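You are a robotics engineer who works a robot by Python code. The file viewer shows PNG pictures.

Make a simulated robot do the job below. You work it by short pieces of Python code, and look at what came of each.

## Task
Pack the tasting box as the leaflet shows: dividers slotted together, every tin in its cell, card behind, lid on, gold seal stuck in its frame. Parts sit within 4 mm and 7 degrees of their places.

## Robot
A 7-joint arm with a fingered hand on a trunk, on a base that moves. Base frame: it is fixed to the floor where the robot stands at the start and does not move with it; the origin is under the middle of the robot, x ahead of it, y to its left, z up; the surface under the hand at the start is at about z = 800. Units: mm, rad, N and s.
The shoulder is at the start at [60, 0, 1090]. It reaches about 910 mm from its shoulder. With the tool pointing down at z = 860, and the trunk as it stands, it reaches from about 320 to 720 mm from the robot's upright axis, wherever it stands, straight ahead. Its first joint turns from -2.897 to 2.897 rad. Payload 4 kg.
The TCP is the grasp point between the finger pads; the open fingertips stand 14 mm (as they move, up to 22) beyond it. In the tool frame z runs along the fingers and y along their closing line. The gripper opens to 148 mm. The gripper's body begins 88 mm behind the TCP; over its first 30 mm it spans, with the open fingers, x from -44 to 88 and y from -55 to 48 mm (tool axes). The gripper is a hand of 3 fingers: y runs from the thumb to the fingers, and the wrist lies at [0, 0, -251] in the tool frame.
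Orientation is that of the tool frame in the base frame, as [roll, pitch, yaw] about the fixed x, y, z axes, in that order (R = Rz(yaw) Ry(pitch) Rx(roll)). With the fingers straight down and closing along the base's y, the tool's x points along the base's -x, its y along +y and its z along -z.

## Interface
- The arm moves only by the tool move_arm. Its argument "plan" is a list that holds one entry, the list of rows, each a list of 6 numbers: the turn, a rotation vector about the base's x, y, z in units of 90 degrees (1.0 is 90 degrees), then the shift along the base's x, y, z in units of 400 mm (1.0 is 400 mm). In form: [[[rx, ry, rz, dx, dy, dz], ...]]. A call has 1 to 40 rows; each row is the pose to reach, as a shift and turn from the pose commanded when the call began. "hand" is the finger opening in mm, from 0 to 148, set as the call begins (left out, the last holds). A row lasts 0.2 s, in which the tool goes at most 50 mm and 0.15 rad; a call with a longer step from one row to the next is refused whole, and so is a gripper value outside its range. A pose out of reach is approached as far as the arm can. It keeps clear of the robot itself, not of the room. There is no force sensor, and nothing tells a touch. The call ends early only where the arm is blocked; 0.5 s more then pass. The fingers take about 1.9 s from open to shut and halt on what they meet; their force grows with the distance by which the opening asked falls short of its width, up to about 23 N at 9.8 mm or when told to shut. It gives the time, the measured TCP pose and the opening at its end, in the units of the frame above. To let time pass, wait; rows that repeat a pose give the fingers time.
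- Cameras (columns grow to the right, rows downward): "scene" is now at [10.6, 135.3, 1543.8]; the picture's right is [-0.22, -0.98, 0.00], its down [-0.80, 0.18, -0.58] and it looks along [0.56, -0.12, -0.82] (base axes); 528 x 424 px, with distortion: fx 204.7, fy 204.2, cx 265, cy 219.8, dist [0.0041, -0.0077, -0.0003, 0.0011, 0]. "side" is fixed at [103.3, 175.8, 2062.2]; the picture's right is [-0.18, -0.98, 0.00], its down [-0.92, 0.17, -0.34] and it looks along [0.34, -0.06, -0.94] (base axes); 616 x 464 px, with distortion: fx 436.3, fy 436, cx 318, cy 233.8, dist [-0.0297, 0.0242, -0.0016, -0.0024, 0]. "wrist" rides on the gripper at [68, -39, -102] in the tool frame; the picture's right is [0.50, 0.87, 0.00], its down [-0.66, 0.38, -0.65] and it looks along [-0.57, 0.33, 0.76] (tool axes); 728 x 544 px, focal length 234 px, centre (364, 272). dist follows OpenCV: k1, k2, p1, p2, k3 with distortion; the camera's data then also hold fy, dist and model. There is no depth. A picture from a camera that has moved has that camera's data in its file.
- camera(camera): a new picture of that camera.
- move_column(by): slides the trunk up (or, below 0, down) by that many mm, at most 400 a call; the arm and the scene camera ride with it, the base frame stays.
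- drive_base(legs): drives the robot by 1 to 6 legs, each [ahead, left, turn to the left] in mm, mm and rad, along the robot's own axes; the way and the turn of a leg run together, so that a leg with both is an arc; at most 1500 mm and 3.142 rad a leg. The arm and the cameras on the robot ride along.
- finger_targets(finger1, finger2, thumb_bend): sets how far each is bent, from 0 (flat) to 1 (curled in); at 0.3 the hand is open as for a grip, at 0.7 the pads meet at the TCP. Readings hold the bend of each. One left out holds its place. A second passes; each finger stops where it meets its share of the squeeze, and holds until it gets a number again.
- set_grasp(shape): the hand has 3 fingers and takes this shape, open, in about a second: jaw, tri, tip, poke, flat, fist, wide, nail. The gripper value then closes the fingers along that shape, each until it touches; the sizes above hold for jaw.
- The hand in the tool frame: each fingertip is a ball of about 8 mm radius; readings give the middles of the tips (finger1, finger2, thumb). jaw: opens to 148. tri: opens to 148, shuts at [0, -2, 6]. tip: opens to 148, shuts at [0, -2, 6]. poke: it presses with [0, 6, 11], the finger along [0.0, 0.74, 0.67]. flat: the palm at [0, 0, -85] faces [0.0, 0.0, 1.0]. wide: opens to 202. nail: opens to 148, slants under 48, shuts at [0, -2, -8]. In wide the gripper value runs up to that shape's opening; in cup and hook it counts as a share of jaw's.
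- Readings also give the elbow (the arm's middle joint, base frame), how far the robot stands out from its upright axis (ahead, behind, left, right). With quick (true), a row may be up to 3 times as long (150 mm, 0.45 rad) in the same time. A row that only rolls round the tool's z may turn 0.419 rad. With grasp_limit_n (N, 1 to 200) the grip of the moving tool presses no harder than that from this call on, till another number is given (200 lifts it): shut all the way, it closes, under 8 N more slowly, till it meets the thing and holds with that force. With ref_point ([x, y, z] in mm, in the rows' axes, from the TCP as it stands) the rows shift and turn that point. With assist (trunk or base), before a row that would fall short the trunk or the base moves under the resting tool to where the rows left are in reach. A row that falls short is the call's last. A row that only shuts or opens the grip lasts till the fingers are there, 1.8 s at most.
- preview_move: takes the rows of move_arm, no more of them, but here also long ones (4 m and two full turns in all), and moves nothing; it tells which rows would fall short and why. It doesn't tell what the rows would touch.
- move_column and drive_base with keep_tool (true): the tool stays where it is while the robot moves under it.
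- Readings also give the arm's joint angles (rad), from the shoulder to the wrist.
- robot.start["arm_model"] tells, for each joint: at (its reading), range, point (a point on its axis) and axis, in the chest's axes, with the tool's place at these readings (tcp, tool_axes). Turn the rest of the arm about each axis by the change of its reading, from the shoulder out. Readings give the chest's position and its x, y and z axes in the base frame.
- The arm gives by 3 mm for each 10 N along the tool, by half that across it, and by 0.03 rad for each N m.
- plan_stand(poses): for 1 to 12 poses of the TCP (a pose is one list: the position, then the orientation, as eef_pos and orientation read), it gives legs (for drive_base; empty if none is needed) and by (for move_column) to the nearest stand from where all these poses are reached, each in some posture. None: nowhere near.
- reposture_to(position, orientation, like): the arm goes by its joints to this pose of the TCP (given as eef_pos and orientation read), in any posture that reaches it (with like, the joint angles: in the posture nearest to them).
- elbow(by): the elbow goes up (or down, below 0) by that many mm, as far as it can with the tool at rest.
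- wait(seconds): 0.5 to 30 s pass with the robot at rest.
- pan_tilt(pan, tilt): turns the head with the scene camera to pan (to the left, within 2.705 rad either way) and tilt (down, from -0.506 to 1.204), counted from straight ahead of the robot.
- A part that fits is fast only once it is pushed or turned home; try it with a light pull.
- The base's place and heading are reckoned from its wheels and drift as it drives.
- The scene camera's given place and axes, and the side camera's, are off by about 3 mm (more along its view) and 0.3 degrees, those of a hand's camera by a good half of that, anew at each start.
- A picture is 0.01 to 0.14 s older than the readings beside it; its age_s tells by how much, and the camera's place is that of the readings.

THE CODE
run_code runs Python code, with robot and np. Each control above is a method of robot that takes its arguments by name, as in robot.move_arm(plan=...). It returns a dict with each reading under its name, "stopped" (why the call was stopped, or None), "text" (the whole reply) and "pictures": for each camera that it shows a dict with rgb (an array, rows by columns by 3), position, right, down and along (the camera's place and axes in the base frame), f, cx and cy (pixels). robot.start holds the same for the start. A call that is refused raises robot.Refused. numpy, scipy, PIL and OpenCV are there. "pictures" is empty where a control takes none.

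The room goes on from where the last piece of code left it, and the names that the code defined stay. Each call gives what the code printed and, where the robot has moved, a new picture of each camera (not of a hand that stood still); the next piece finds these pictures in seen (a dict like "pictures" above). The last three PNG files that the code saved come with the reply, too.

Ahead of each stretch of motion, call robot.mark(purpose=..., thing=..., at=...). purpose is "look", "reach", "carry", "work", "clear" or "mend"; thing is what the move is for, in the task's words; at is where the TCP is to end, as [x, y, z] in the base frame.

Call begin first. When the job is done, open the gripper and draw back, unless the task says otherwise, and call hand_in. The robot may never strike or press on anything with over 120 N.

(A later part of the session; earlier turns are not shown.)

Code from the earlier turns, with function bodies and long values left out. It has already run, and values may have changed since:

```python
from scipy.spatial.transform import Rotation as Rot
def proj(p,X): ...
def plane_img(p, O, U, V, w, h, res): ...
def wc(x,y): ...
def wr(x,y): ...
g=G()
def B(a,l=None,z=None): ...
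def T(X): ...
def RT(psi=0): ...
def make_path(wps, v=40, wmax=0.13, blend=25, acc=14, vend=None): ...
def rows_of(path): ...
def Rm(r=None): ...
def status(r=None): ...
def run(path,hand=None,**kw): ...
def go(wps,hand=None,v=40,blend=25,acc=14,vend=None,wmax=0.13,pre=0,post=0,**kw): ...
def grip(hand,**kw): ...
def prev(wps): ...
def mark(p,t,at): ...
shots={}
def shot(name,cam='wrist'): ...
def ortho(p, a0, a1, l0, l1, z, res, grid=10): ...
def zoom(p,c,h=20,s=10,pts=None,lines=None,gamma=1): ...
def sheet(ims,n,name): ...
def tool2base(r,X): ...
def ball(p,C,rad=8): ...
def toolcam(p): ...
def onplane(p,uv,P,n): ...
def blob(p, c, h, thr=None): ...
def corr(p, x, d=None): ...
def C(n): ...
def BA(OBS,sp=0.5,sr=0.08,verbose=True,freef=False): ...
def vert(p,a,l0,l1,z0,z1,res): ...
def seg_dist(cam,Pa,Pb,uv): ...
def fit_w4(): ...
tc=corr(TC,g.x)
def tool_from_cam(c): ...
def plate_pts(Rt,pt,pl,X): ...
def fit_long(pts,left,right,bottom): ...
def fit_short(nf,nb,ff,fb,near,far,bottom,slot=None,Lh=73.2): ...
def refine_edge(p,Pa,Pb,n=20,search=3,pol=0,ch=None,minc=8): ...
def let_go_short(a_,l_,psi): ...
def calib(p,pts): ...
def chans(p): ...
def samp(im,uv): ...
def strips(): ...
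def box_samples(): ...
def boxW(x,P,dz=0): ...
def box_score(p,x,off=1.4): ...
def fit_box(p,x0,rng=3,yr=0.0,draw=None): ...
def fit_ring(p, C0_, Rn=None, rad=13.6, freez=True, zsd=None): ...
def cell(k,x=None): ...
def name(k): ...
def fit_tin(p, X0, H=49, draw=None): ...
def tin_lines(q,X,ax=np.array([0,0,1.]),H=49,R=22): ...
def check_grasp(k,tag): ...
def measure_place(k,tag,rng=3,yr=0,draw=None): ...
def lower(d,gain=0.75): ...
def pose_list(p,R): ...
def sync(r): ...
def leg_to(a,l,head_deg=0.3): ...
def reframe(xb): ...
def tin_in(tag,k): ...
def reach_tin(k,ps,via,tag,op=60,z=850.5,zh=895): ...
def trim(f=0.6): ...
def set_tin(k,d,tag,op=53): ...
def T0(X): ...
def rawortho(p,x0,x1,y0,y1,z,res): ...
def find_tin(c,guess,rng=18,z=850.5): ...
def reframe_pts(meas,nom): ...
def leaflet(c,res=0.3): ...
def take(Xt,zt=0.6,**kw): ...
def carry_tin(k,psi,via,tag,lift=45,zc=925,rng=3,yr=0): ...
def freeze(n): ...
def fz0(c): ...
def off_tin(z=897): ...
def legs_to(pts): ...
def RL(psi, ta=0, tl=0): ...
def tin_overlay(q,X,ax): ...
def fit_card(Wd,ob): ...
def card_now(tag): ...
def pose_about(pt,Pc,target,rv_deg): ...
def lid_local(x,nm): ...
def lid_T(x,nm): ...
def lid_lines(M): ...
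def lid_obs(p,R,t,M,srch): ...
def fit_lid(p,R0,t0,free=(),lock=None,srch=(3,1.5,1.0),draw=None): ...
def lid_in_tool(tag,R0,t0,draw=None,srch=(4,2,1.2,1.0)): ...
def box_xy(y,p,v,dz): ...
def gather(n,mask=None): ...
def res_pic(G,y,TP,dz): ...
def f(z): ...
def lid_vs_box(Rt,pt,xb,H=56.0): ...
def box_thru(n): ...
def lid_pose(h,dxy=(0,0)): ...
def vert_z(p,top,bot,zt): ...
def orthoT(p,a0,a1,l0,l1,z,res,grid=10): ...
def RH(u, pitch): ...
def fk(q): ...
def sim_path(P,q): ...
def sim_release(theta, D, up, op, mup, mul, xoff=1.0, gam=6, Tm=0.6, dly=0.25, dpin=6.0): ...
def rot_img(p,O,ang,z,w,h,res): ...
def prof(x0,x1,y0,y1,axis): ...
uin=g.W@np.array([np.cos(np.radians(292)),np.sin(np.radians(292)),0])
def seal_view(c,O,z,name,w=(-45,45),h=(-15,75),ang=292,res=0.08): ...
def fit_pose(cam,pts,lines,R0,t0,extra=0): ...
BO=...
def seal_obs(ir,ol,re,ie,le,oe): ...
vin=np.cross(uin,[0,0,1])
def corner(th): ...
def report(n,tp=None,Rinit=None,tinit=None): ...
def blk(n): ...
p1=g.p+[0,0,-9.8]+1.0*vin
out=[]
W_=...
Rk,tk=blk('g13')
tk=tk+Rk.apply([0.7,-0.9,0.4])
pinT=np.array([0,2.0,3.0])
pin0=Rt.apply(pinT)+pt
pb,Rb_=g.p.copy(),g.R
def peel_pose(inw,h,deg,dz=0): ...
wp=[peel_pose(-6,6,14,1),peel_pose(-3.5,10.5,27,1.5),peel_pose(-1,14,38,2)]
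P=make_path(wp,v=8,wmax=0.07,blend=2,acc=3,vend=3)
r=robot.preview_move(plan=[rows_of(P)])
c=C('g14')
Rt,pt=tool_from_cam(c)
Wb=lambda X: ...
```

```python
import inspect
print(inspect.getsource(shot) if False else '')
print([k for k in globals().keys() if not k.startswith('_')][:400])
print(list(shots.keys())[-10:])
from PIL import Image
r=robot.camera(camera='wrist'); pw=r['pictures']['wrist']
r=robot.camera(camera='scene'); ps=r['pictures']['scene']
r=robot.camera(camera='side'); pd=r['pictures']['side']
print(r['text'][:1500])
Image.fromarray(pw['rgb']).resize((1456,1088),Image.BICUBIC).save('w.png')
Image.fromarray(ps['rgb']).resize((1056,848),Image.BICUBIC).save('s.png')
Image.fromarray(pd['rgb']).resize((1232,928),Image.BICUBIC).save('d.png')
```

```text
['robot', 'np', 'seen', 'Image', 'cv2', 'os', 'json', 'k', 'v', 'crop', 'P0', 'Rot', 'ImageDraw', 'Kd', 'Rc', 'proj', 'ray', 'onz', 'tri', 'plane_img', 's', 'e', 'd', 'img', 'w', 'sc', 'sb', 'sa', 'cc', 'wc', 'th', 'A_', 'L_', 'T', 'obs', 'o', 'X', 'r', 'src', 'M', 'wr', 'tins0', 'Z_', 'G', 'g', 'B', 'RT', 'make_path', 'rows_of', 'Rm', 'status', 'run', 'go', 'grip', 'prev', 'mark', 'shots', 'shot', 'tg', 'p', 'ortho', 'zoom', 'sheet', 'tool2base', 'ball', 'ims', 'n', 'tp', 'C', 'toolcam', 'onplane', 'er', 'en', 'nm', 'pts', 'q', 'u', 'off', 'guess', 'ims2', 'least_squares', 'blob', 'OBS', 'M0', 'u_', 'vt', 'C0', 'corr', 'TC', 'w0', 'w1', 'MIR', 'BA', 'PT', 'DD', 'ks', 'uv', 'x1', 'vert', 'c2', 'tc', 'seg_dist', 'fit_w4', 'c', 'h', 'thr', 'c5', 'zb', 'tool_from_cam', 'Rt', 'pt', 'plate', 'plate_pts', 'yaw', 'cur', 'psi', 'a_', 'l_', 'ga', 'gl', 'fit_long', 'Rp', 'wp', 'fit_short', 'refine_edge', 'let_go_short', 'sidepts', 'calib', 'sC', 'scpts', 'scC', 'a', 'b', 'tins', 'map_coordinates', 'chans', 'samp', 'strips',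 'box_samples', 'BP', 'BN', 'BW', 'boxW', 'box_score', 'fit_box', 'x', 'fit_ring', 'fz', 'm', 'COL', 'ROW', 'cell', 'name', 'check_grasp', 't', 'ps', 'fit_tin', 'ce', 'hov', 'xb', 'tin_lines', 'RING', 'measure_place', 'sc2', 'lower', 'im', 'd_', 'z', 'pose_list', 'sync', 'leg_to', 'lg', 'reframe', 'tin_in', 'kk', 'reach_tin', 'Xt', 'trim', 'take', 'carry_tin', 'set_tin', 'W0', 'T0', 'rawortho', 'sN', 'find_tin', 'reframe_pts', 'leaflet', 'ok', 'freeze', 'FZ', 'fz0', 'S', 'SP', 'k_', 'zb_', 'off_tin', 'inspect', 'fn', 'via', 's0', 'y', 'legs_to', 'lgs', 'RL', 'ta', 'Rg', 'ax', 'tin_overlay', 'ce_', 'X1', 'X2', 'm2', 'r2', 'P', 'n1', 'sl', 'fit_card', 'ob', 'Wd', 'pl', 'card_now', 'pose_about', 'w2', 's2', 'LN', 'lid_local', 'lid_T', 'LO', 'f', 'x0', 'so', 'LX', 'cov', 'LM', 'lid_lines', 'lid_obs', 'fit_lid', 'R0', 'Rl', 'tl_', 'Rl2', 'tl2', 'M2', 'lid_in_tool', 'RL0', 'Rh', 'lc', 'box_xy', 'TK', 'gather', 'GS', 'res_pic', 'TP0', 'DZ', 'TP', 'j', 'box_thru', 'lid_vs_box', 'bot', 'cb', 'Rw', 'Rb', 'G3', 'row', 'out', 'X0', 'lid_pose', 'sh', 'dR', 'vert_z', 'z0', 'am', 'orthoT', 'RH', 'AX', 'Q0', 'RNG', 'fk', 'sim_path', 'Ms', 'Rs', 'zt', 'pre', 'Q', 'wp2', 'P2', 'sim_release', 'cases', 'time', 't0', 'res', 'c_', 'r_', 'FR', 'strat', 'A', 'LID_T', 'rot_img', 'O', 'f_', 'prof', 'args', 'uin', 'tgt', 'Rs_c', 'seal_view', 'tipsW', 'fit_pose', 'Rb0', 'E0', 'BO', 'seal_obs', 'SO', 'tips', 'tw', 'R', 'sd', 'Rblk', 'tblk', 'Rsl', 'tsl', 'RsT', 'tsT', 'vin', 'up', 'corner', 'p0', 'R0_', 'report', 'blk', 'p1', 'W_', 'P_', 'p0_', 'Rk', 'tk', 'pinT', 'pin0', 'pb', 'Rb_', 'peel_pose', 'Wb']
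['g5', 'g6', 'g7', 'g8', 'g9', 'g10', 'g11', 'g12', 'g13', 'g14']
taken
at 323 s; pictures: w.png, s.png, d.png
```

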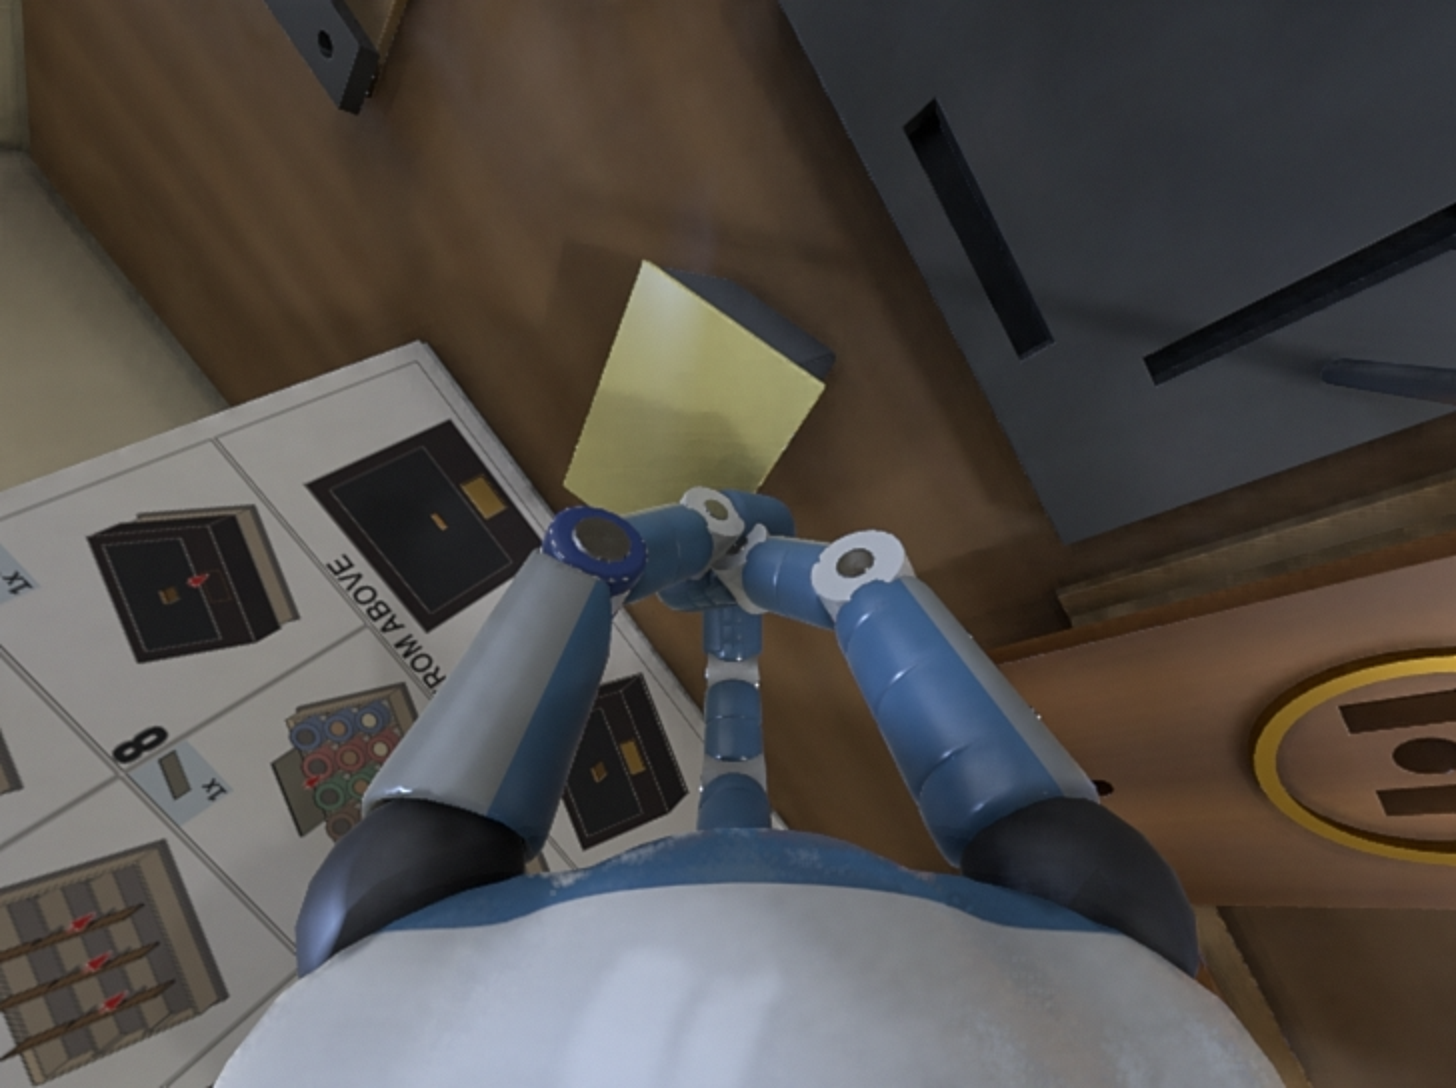

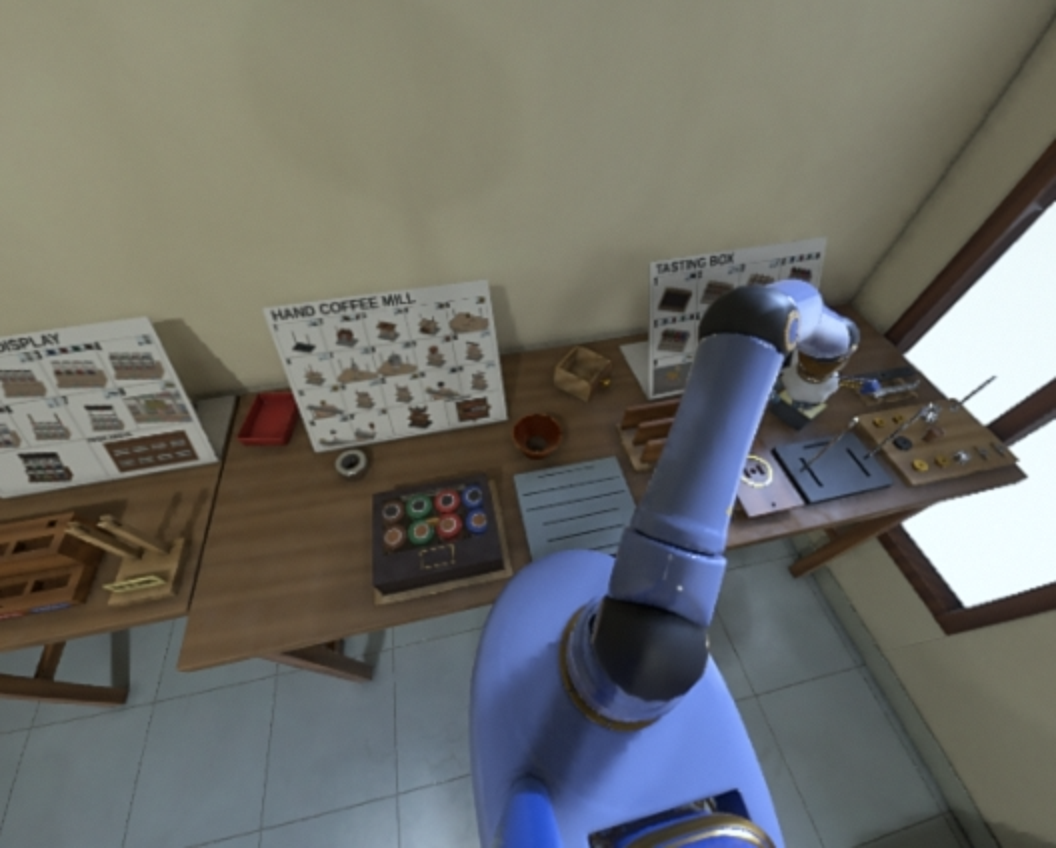

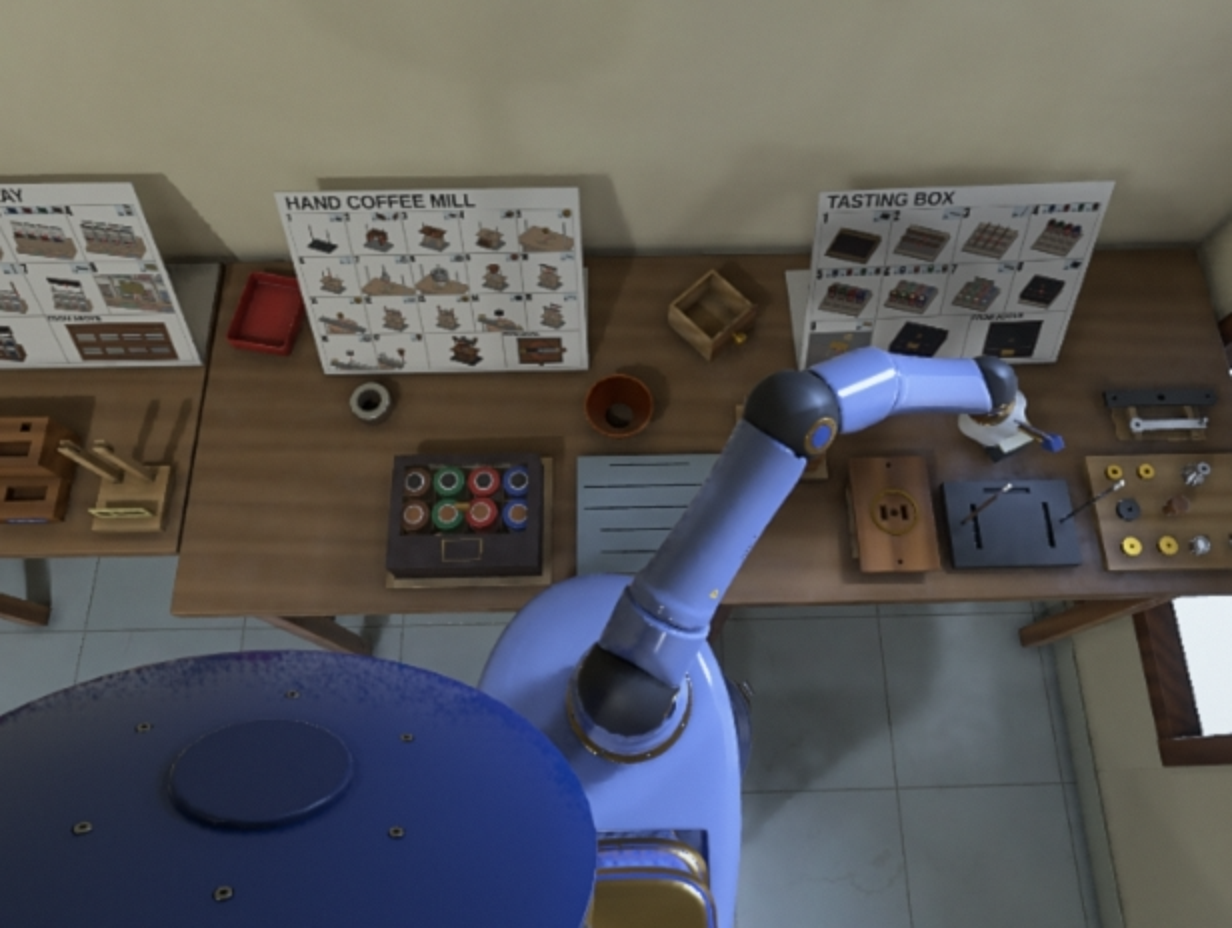

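```python
def zz(p,x0,y0,x1,y1,s,gam=0.7):
    im=p['rgb'][y0:y1,x0:x1].astype(float)/255
    im=(np.clip(im,0,1)**gam*255).astype(np.uint8)
    return Image.fromarray(im).resize(((x1-x0)*s,(y1-y0)*s),Image.BICUBIC)
zz(pw,270,220,450,360,7).save('w.png')
zz(ps,360,160,450,240,12).save('s.png')
zz(pd,450,160,560,260,10).save('d.png')
```

```text
at 323 s; pictures: w.png, s.png, d.png
```

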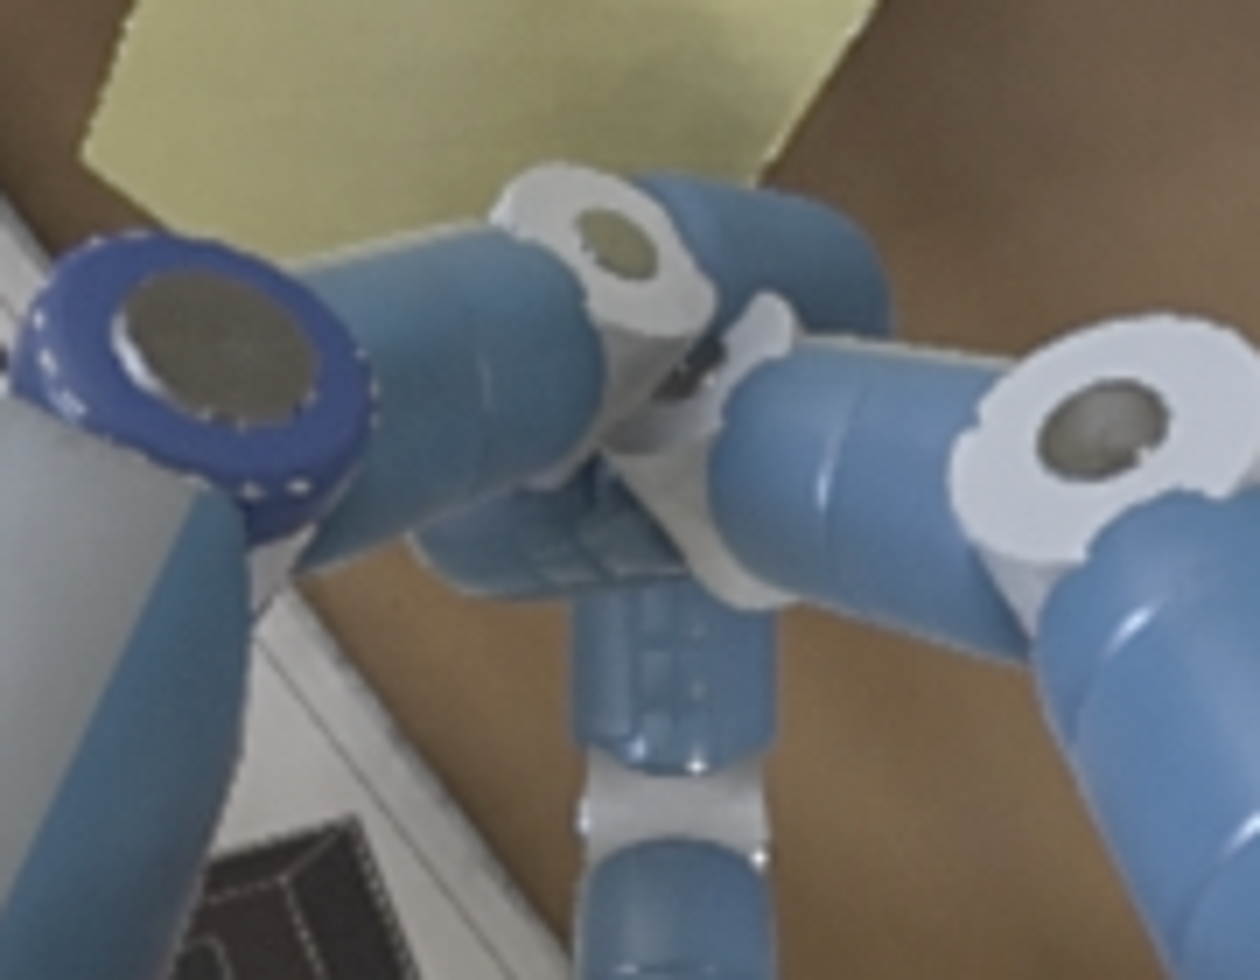

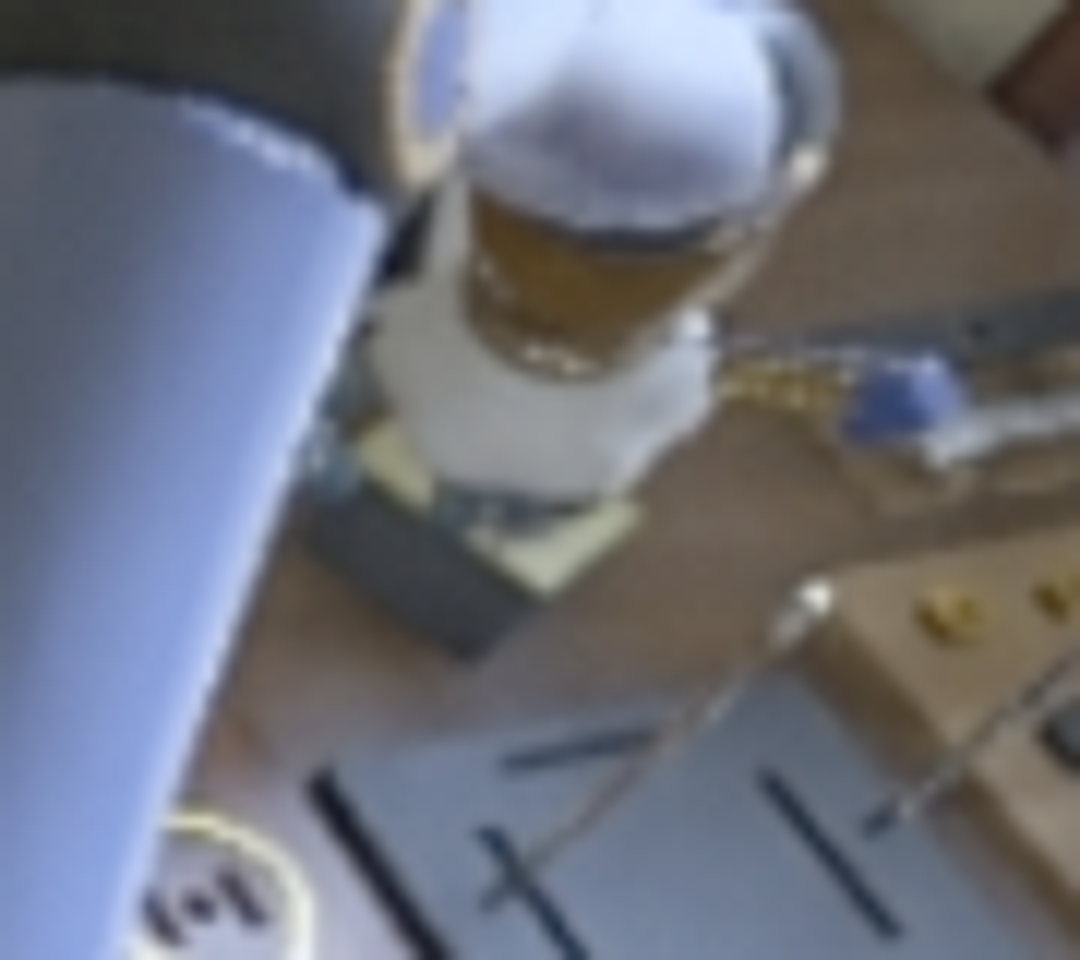

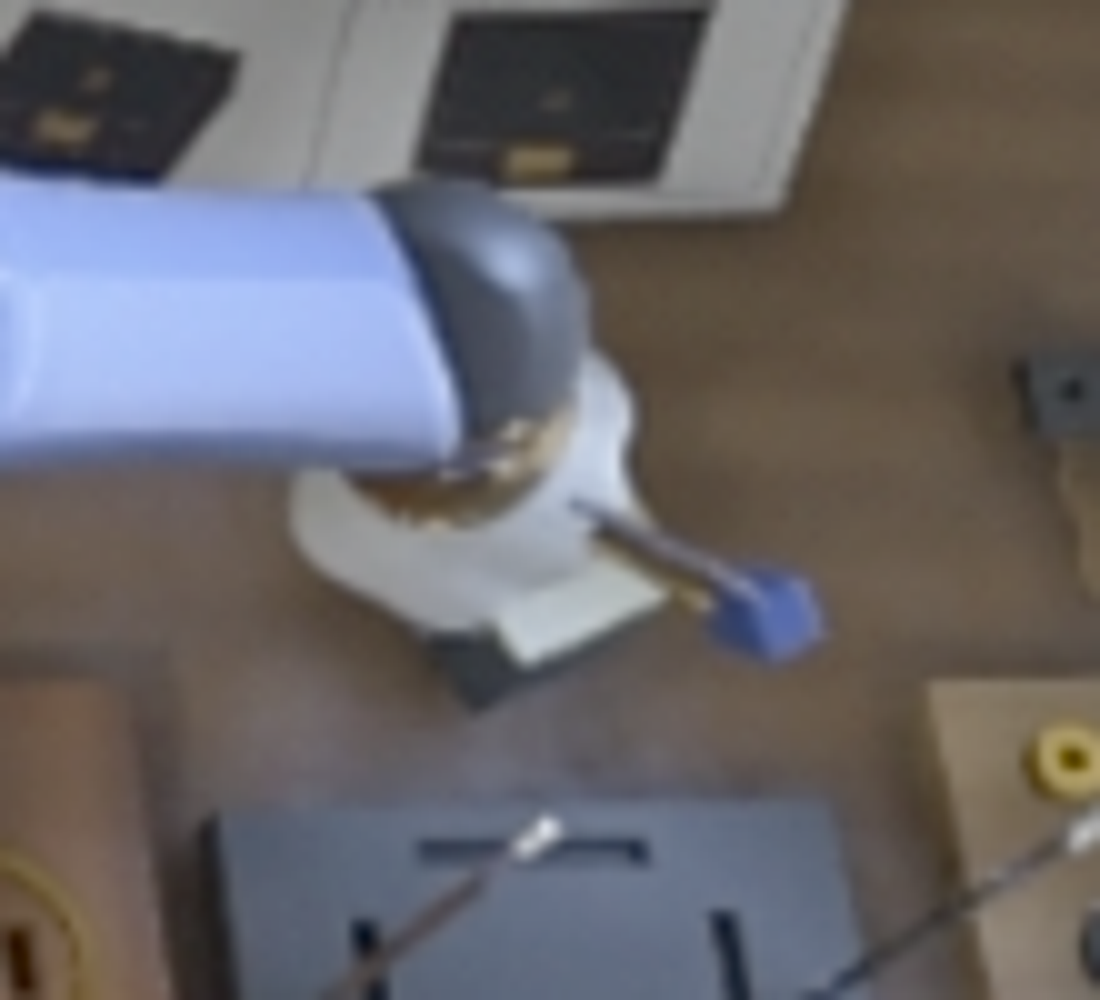

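```python
print(type(shots['g14']), shots['g14'].keys() if isinstance(shots['g14'],dict) else '')
for n in list(shots.keys())[-22:]:
    s_=shots[n]
    print(n, list(s_.keys()) if isinstance(s_,dict) else type(s_))
import inspect
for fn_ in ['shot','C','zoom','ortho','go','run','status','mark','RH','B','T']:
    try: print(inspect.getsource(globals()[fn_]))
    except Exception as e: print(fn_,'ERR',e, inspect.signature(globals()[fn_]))
```

```text
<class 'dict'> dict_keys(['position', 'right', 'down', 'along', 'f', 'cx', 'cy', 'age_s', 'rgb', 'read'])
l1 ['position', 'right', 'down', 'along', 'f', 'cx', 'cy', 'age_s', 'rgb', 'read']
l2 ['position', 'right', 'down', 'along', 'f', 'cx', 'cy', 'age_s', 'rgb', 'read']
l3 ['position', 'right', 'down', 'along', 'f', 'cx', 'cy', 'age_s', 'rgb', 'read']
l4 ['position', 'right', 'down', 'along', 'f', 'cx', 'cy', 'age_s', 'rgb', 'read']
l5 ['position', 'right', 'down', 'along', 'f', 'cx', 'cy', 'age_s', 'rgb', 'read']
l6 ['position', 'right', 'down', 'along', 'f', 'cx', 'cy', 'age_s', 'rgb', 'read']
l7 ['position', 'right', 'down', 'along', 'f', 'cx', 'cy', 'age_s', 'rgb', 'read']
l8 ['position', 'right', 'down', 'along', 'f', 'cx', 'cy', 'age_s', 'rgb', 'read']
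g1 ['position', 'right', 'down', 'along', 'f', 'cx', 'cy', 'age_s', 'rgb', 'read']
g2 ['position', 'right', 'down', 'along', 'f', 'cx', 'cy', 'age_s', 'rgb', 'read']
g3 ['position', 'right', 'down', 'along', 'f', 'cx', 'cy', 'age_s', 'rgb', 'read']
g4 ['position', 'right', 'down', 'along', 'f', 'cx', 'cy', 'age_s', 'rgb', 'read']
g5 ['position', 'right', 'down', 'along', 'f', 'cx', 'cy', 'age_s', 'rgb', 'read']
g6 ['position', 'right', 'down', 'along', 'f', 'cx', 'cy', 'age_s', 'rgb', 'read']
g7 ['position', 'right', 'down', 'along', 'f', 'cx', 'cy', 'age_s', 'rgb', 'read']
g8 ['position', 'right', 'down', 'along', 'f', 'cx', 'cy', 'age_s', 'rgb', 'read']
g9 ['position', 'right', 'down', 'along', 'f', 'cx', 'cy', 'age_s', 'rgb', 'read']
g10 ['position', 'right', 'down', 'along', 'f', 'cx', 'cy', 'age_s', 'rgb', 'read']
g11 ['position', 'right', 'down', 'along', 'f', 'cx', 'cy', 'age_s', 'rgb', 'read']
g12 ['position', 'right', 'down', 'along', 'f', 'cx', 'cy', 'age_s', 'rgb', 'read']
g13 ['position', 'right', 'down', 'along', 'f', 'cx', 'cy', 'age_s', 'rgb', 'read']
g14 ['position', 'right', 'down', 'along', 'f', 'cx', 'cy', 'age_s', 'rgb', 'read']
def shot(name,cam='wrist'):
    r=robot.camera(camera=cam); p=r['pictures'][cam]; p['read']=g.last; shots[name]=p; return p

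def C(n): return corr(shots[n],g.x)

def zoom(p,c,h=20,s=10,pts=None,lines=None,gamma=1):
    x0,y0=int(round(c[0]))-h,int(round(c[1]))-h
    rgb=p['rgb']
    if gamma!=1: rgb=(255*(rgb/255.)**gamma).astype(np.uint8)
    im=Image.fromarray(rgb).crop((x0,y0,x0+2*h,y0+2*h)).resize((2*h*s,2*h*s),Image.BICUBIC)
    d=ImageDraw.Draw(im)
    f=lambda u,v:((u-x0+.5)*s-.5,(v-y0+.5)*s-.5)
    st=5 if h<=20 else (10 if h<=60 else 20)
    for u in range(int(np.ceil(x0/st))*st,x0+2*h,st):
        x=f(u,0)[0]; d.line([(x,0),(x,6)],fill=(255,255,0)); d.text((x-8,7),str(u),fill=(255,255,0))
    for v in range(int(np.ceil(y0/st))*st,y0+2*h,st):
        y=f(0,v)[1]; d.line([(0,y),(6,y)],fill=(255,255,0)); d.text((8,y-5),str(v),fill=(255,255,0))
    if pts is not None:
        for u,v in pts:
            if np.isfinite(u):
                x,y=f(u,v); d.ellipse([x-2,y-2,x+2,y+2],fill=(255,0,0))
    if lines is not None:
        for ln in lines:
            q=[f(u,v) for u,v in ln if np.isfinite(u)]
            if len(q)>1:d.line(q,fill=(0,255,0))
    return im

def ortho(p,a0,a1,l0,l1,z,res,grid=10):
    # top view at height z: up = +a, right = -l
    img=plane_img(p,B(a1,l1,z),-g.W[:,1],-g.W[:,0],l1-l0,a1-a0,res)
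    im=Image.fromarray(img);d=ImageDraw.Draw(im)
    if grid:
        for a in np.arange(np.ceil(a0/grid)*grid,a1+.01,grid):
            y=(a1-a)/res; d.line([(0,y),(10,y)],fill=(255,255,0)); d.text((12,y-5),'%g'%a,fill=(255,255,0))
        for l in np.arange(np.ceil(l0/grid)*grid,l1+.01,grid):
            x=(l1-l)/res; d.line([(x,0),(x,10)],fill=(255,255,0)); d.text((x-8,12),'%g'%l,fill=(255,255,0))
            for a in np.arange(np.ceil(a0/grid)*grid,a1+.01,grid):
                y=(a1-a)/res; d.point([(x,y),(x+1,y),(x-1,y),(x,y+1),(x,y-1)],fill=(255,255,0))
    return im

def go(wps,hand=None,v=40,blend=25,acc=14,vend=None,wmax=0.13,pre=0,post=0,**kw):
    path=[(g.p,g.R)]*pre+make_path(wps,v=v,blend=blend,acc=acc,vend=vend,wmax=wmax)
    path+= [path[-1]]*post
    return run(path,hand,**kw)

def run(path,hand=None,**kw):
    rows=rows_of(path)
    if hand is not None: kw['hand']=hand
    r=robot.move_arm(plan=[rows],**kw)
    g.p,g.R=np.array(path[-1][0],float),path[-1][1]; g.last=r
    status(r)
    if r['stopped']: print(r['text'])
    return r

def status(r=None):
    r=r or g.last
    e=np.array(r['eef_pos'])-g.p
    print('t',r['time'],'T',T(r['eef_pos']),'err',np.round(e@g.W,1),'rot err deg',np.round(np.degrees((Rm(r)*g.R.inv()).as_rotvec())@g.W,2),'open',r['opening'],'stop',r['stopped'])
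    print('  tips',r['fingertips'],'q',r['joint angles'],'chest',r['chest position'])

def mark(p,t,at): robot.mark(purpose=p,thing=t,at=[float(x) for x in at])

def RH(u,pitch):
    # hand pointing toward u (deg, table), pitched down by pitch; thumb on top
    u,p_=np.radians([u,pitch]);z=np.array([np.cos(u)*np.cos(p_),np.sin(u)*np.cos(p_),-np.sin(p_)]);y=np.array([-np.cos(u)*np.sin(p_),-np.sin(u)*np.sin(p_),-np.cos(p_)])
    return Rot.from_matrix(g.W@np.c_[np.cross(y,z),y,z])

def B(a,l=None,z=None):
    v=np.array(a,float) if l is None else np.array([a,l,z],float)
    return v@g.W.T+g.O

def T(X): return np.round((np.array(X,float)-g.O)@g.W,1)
at 323 s; pictures: none, as the robot has not moved
```

```python
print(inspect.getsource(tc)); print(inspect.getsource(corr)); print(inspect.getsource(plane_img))
print(T(tk), Rk.as_euler('xyz',degrees=True) if hasattr(Rk,'as_euler') else Rk)
shot('h1')
cw=C('h1')
ortho(cw,440,760,-520,-120,800,0.4,grid=40).save('w.png')
ortho(pd,440,760,-520,-120,800,0.4,grid=40).save('d.png')
ortho(ps,440,760,-520,-120,800,0.4,grid=40).save('s.png')
```

```text
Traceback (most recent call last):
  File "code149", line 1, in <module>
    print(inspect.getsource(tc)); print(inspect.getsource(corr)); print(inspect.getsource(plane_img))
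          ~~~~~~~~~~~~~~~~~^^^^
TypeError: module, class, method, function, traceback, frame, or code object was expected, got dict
at 323 s; pictures: none, as the robot has not moved
```

```python
print(T(tk), Rk.as_euler('xyz',degrees=True) if hasattr(Rk,'as_euler') else Rk)
shot('h1')
cw=C('h1')
ortho(cw,440,760,-520,-120,800,0.4,grid=40).save('w.png')
ortho(pd,440,760,-520,-120,800,0.4,grid=40).save('d.png')
ortho(ps,440,760,-520,-120,800,0.4,grid=40).save('s.png')
```

```text
[ 564.8 -351.3  859.8] [  -0.09855011    0.28159566 -164.22795635]
at 323 s; pictures: w.png, d.png, s.png
```

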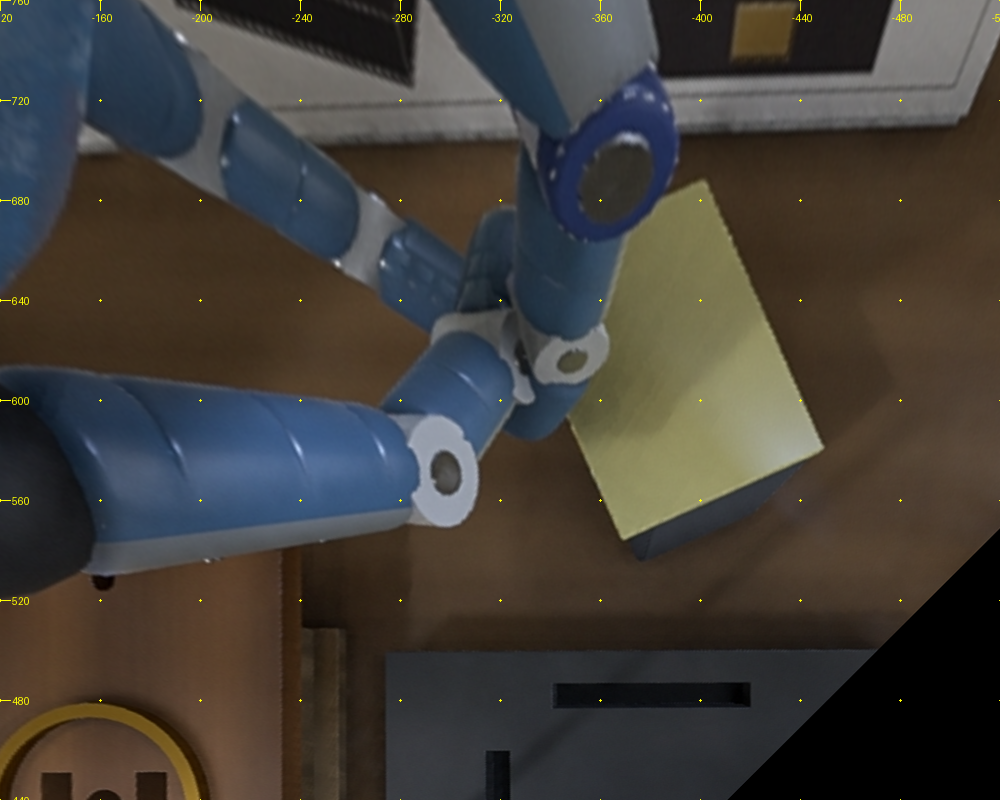

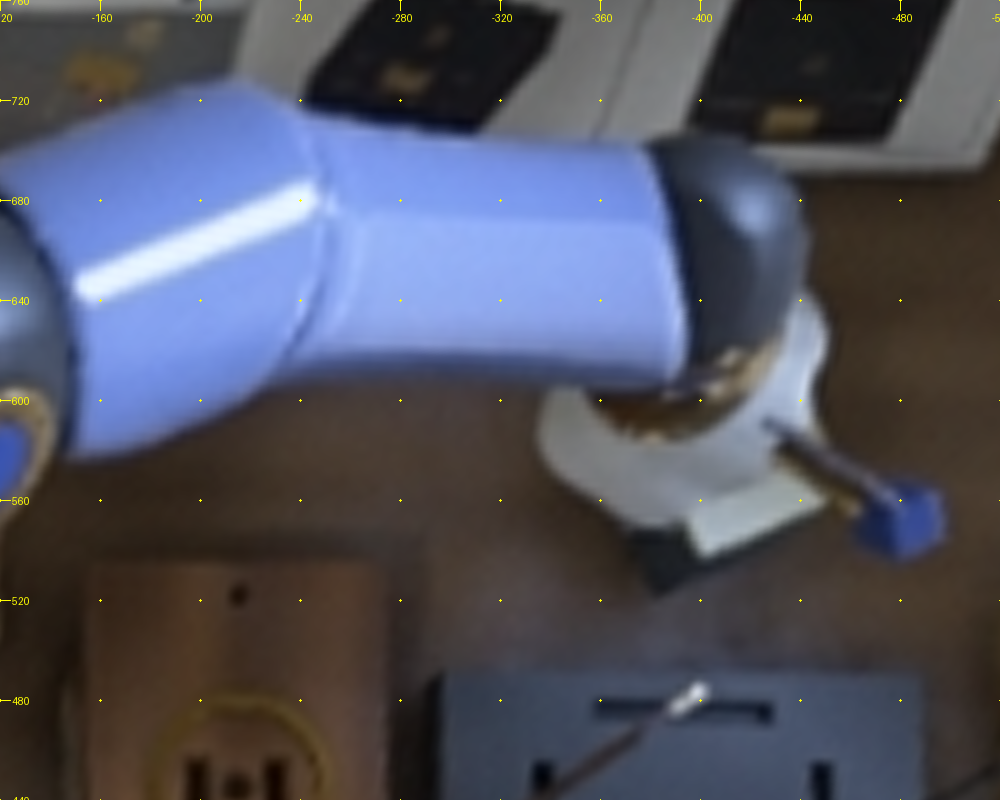

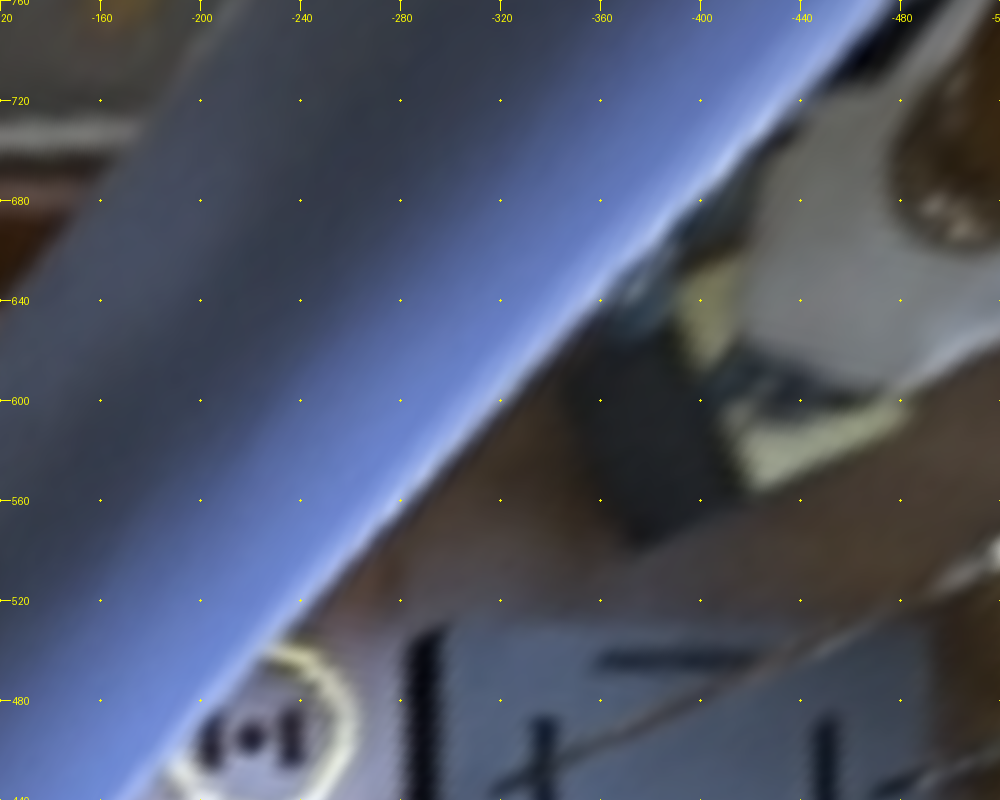

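```python
ims=[zoom(shots[n],(360,270),110,3,gamma=0.8) for n in ['g11','g12','g13','g14']]
W=Image.new('RGB',(1320,1320))
for i,im in enumerate(ims): W.paste(im,((i%2)*660,(i//2)*660))
W.save('w.png')
for n in ['g11','g12','g13','g14']:
    r=shots[n]['read']; print(n,T(r['eef_pos']),r['fingertips'],r['opening'])
print(g.last.keys()); print(g.last['text'])
```

```text
g11 [ 555.  -317.9  871.7] [[5.0, 3.1, 5.3], [-5.0, 5.1, 4.6], [0.8, -5.6, 5.1]] 0.3
g12 [ 562.3 -340.9  862.2] [[4.9, 3.7, 4.3], [-4.9, 3.7, 4.4], [0.8, -5.6, 5.1]] 0.6
g13 [ 561.7 -344.2  862.8] [[0.0, 7.2, 3.4], [-30.1, 17.2, 5.6], [-0.1, -3.3, 2.7]] 0.3
g14 [ 564.8 -352.3  878.2] [[-19.5, -4.9, -11.1], [-39.1, 21.5, 6.4], [-0.4, 9.3, -4.3]] 9.8
dict_keys(['stopped', 'text', 'time', 'eef_pos', 'orientation', 'opening', 'shape', 'bend', 'fingertips', 'joint angles', 'elbow', "joints allow a turn about the tool's z of", 'trunk travel left (down, up)', 'robot x, y, heading', 'stands out', 'chest position', 'chest axes', 'head pan, tilt', 'pictures'])
time: 322.8
eef_pos: [512.3, -433.3, 878.2]
orientation: [-2.675, -0.015, -2.926]
opening: 9.8
shape: fingers
bend: [0.84, 0.5, 0.88]
fingertips: [[-19.5, -4.9, -11.1], [-39.1, 21.5, 6.4], [-0.4, 9.3, -4.3]]
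joint angles: [0.534, 0.991, -0.641, 1.346, -2.459, -0.545, -0.129]
elbow: [434.5, -37.4, 1249.4]
joints allow a turn about the tool's z of: [3.316, -3.142]
trunk travel left (down, up): [-525.0, 65.0]
robot x, y, heading: [160.0, 175.6, -0.151]
stands out: [493.0, 346.0, 323.0, 581.0]
chest position: [158.8, 177.4, 1088.0]
chest axes: [[0.9885, -0.1515, 0.0001], [0.1515, 0.9885, 0.0001], [-0.0001, -0.0001, 1.0]]
head pan, tilt: [-0.218, 0.956]
at 323 s; pictures: w.png
```

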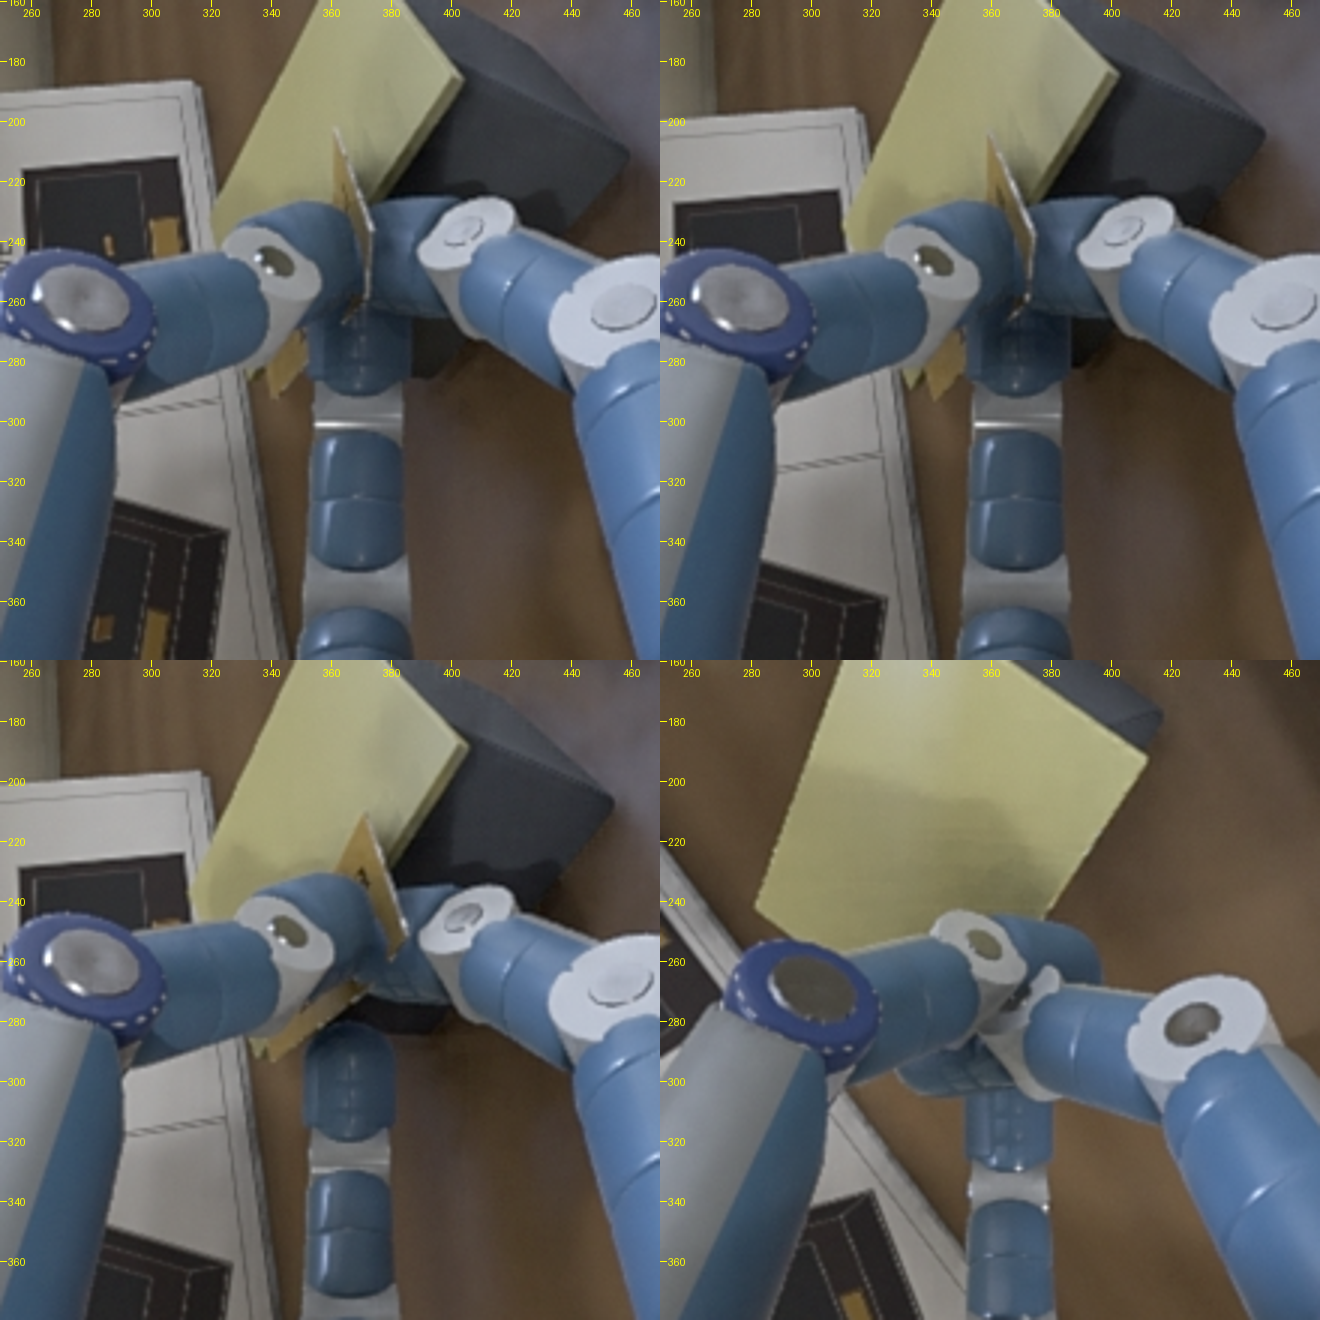

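```python
tg_=B(598,-332,925)
mark('mend','gold seal',tg_)
r=go([(B(570,-347,900),RH(291,63)),(tg_,RH(291,63))],hand=70,v=20,blend=15,post=2)
shot('h2')
Image.fromarray(shots['h2']['rgb']).resize((1456,1088),Image.BICUBIC).save('w.png')
```

```text
t 324.7 T [ 598.8 -332.5  925.9] err [ 0.8 -0.5  0.9] rot err deg [0.27 0.35 0.15] open 76.9 stop None
  tips [[38.2, 21.1, 5.9], [-40.3, 22.8, 5.5], [-0.1, -46.7, 6.0]] q [0.438, 0.953, -0.726, 1.29, -2.496, -0.668, -0.019] chest [158.9, 177.3, 1088.1]
at 325 s; pictures: scene, wrist, side, w.png
```

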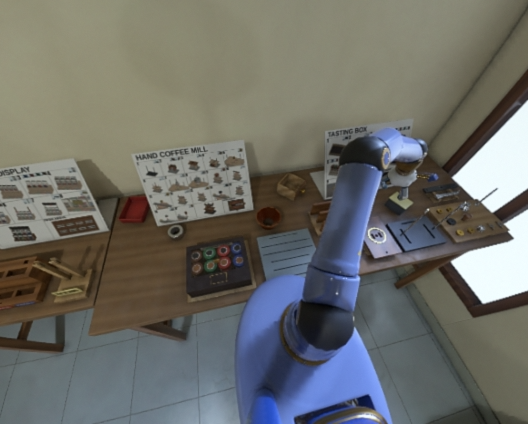

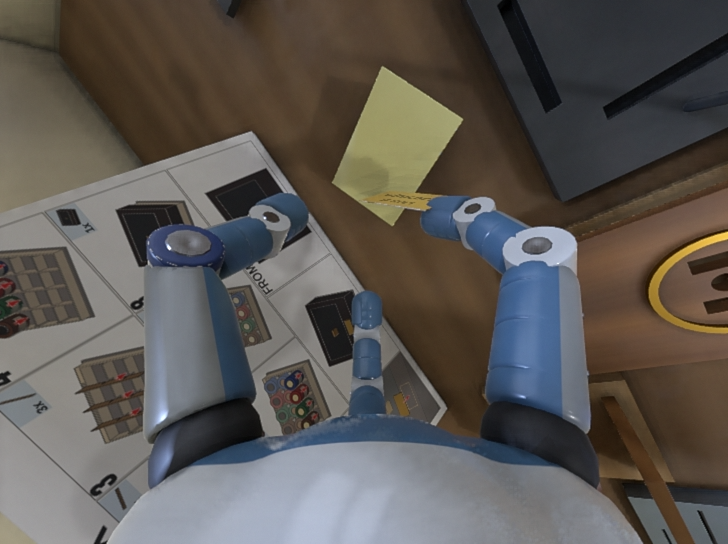

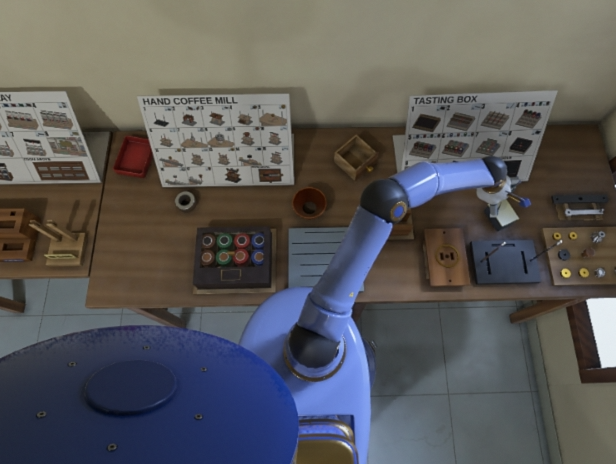

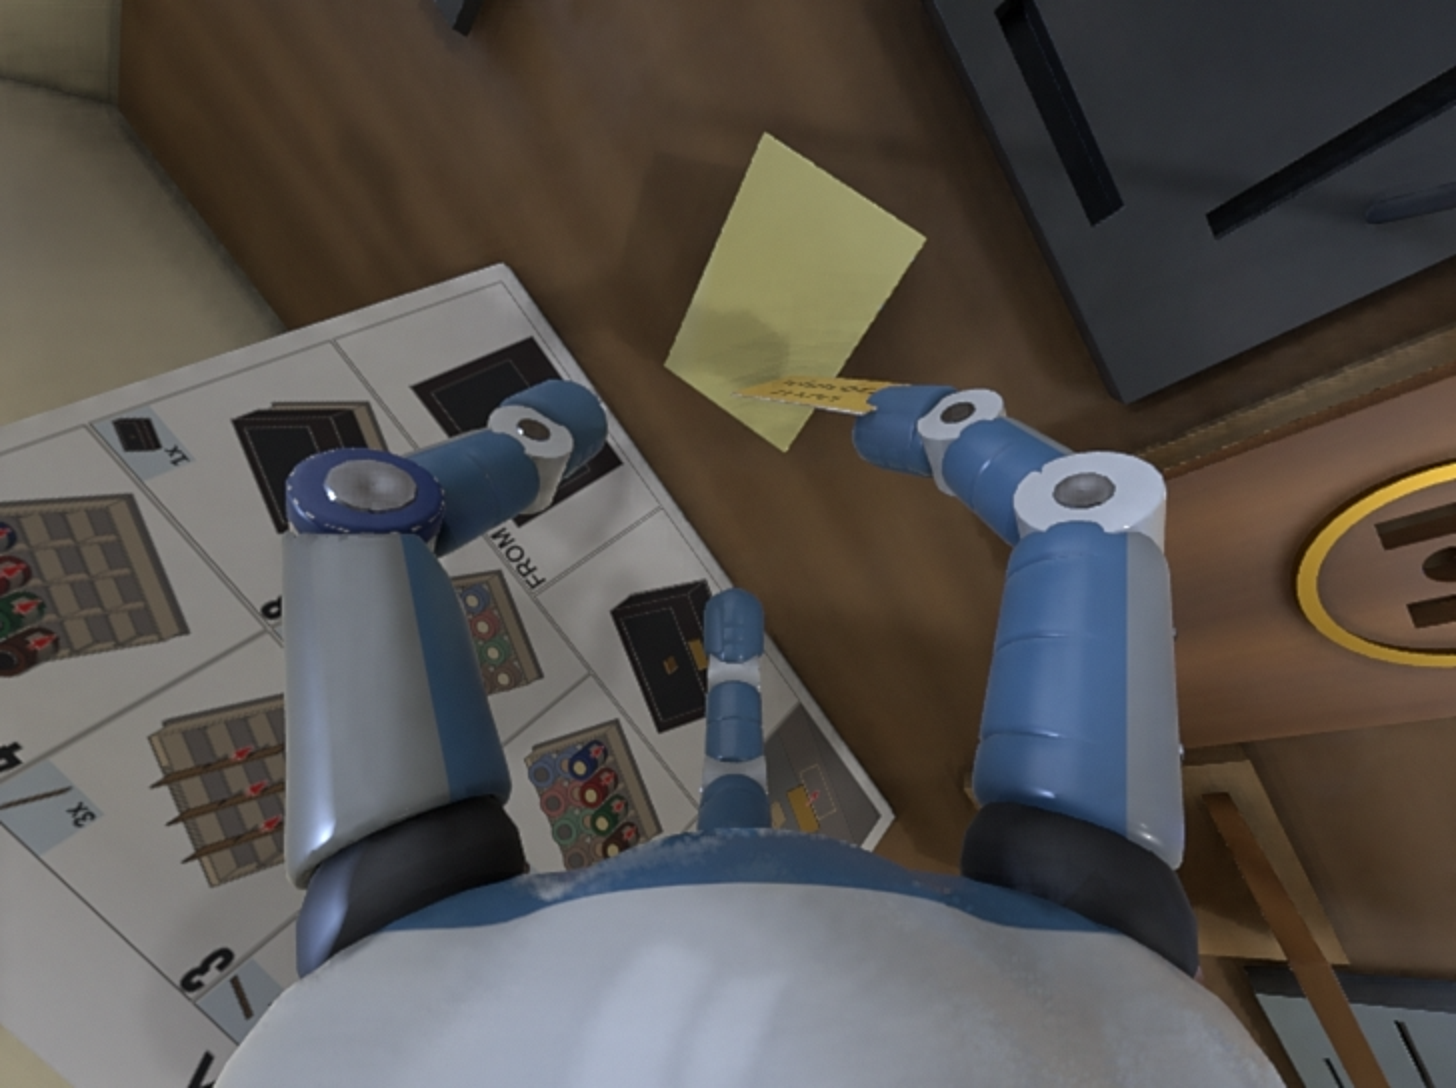

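```python
shot('h3')
W=Image.new('RGB',(1440,1440//2))
W.paste(zoom(shots['h2'],(420,205),60,6,gamma=0.8),(0,0)); W.paste(zoom(shots['h3'],(420,205),60,6,gamma=0.8),(720,0)); W.save('w.png')
zz(shots['h3'],355,165,495,250,10,0.8).save('w2.png')
shot('h3s','scene'); shot('h3d','side')
W=Image.new('RGB',(1440,720))
W.paste(zoom(shots['h3s'],(400,195),30,12,gamma=0.8),(0,0)); W.paste(zoom(shots['h3d'],(502,205),30,12,gamma=0.8),(720,0)); W.save('s.png')
```

```text
at 326 s; pictures: w.png, w2.png, s.png
```

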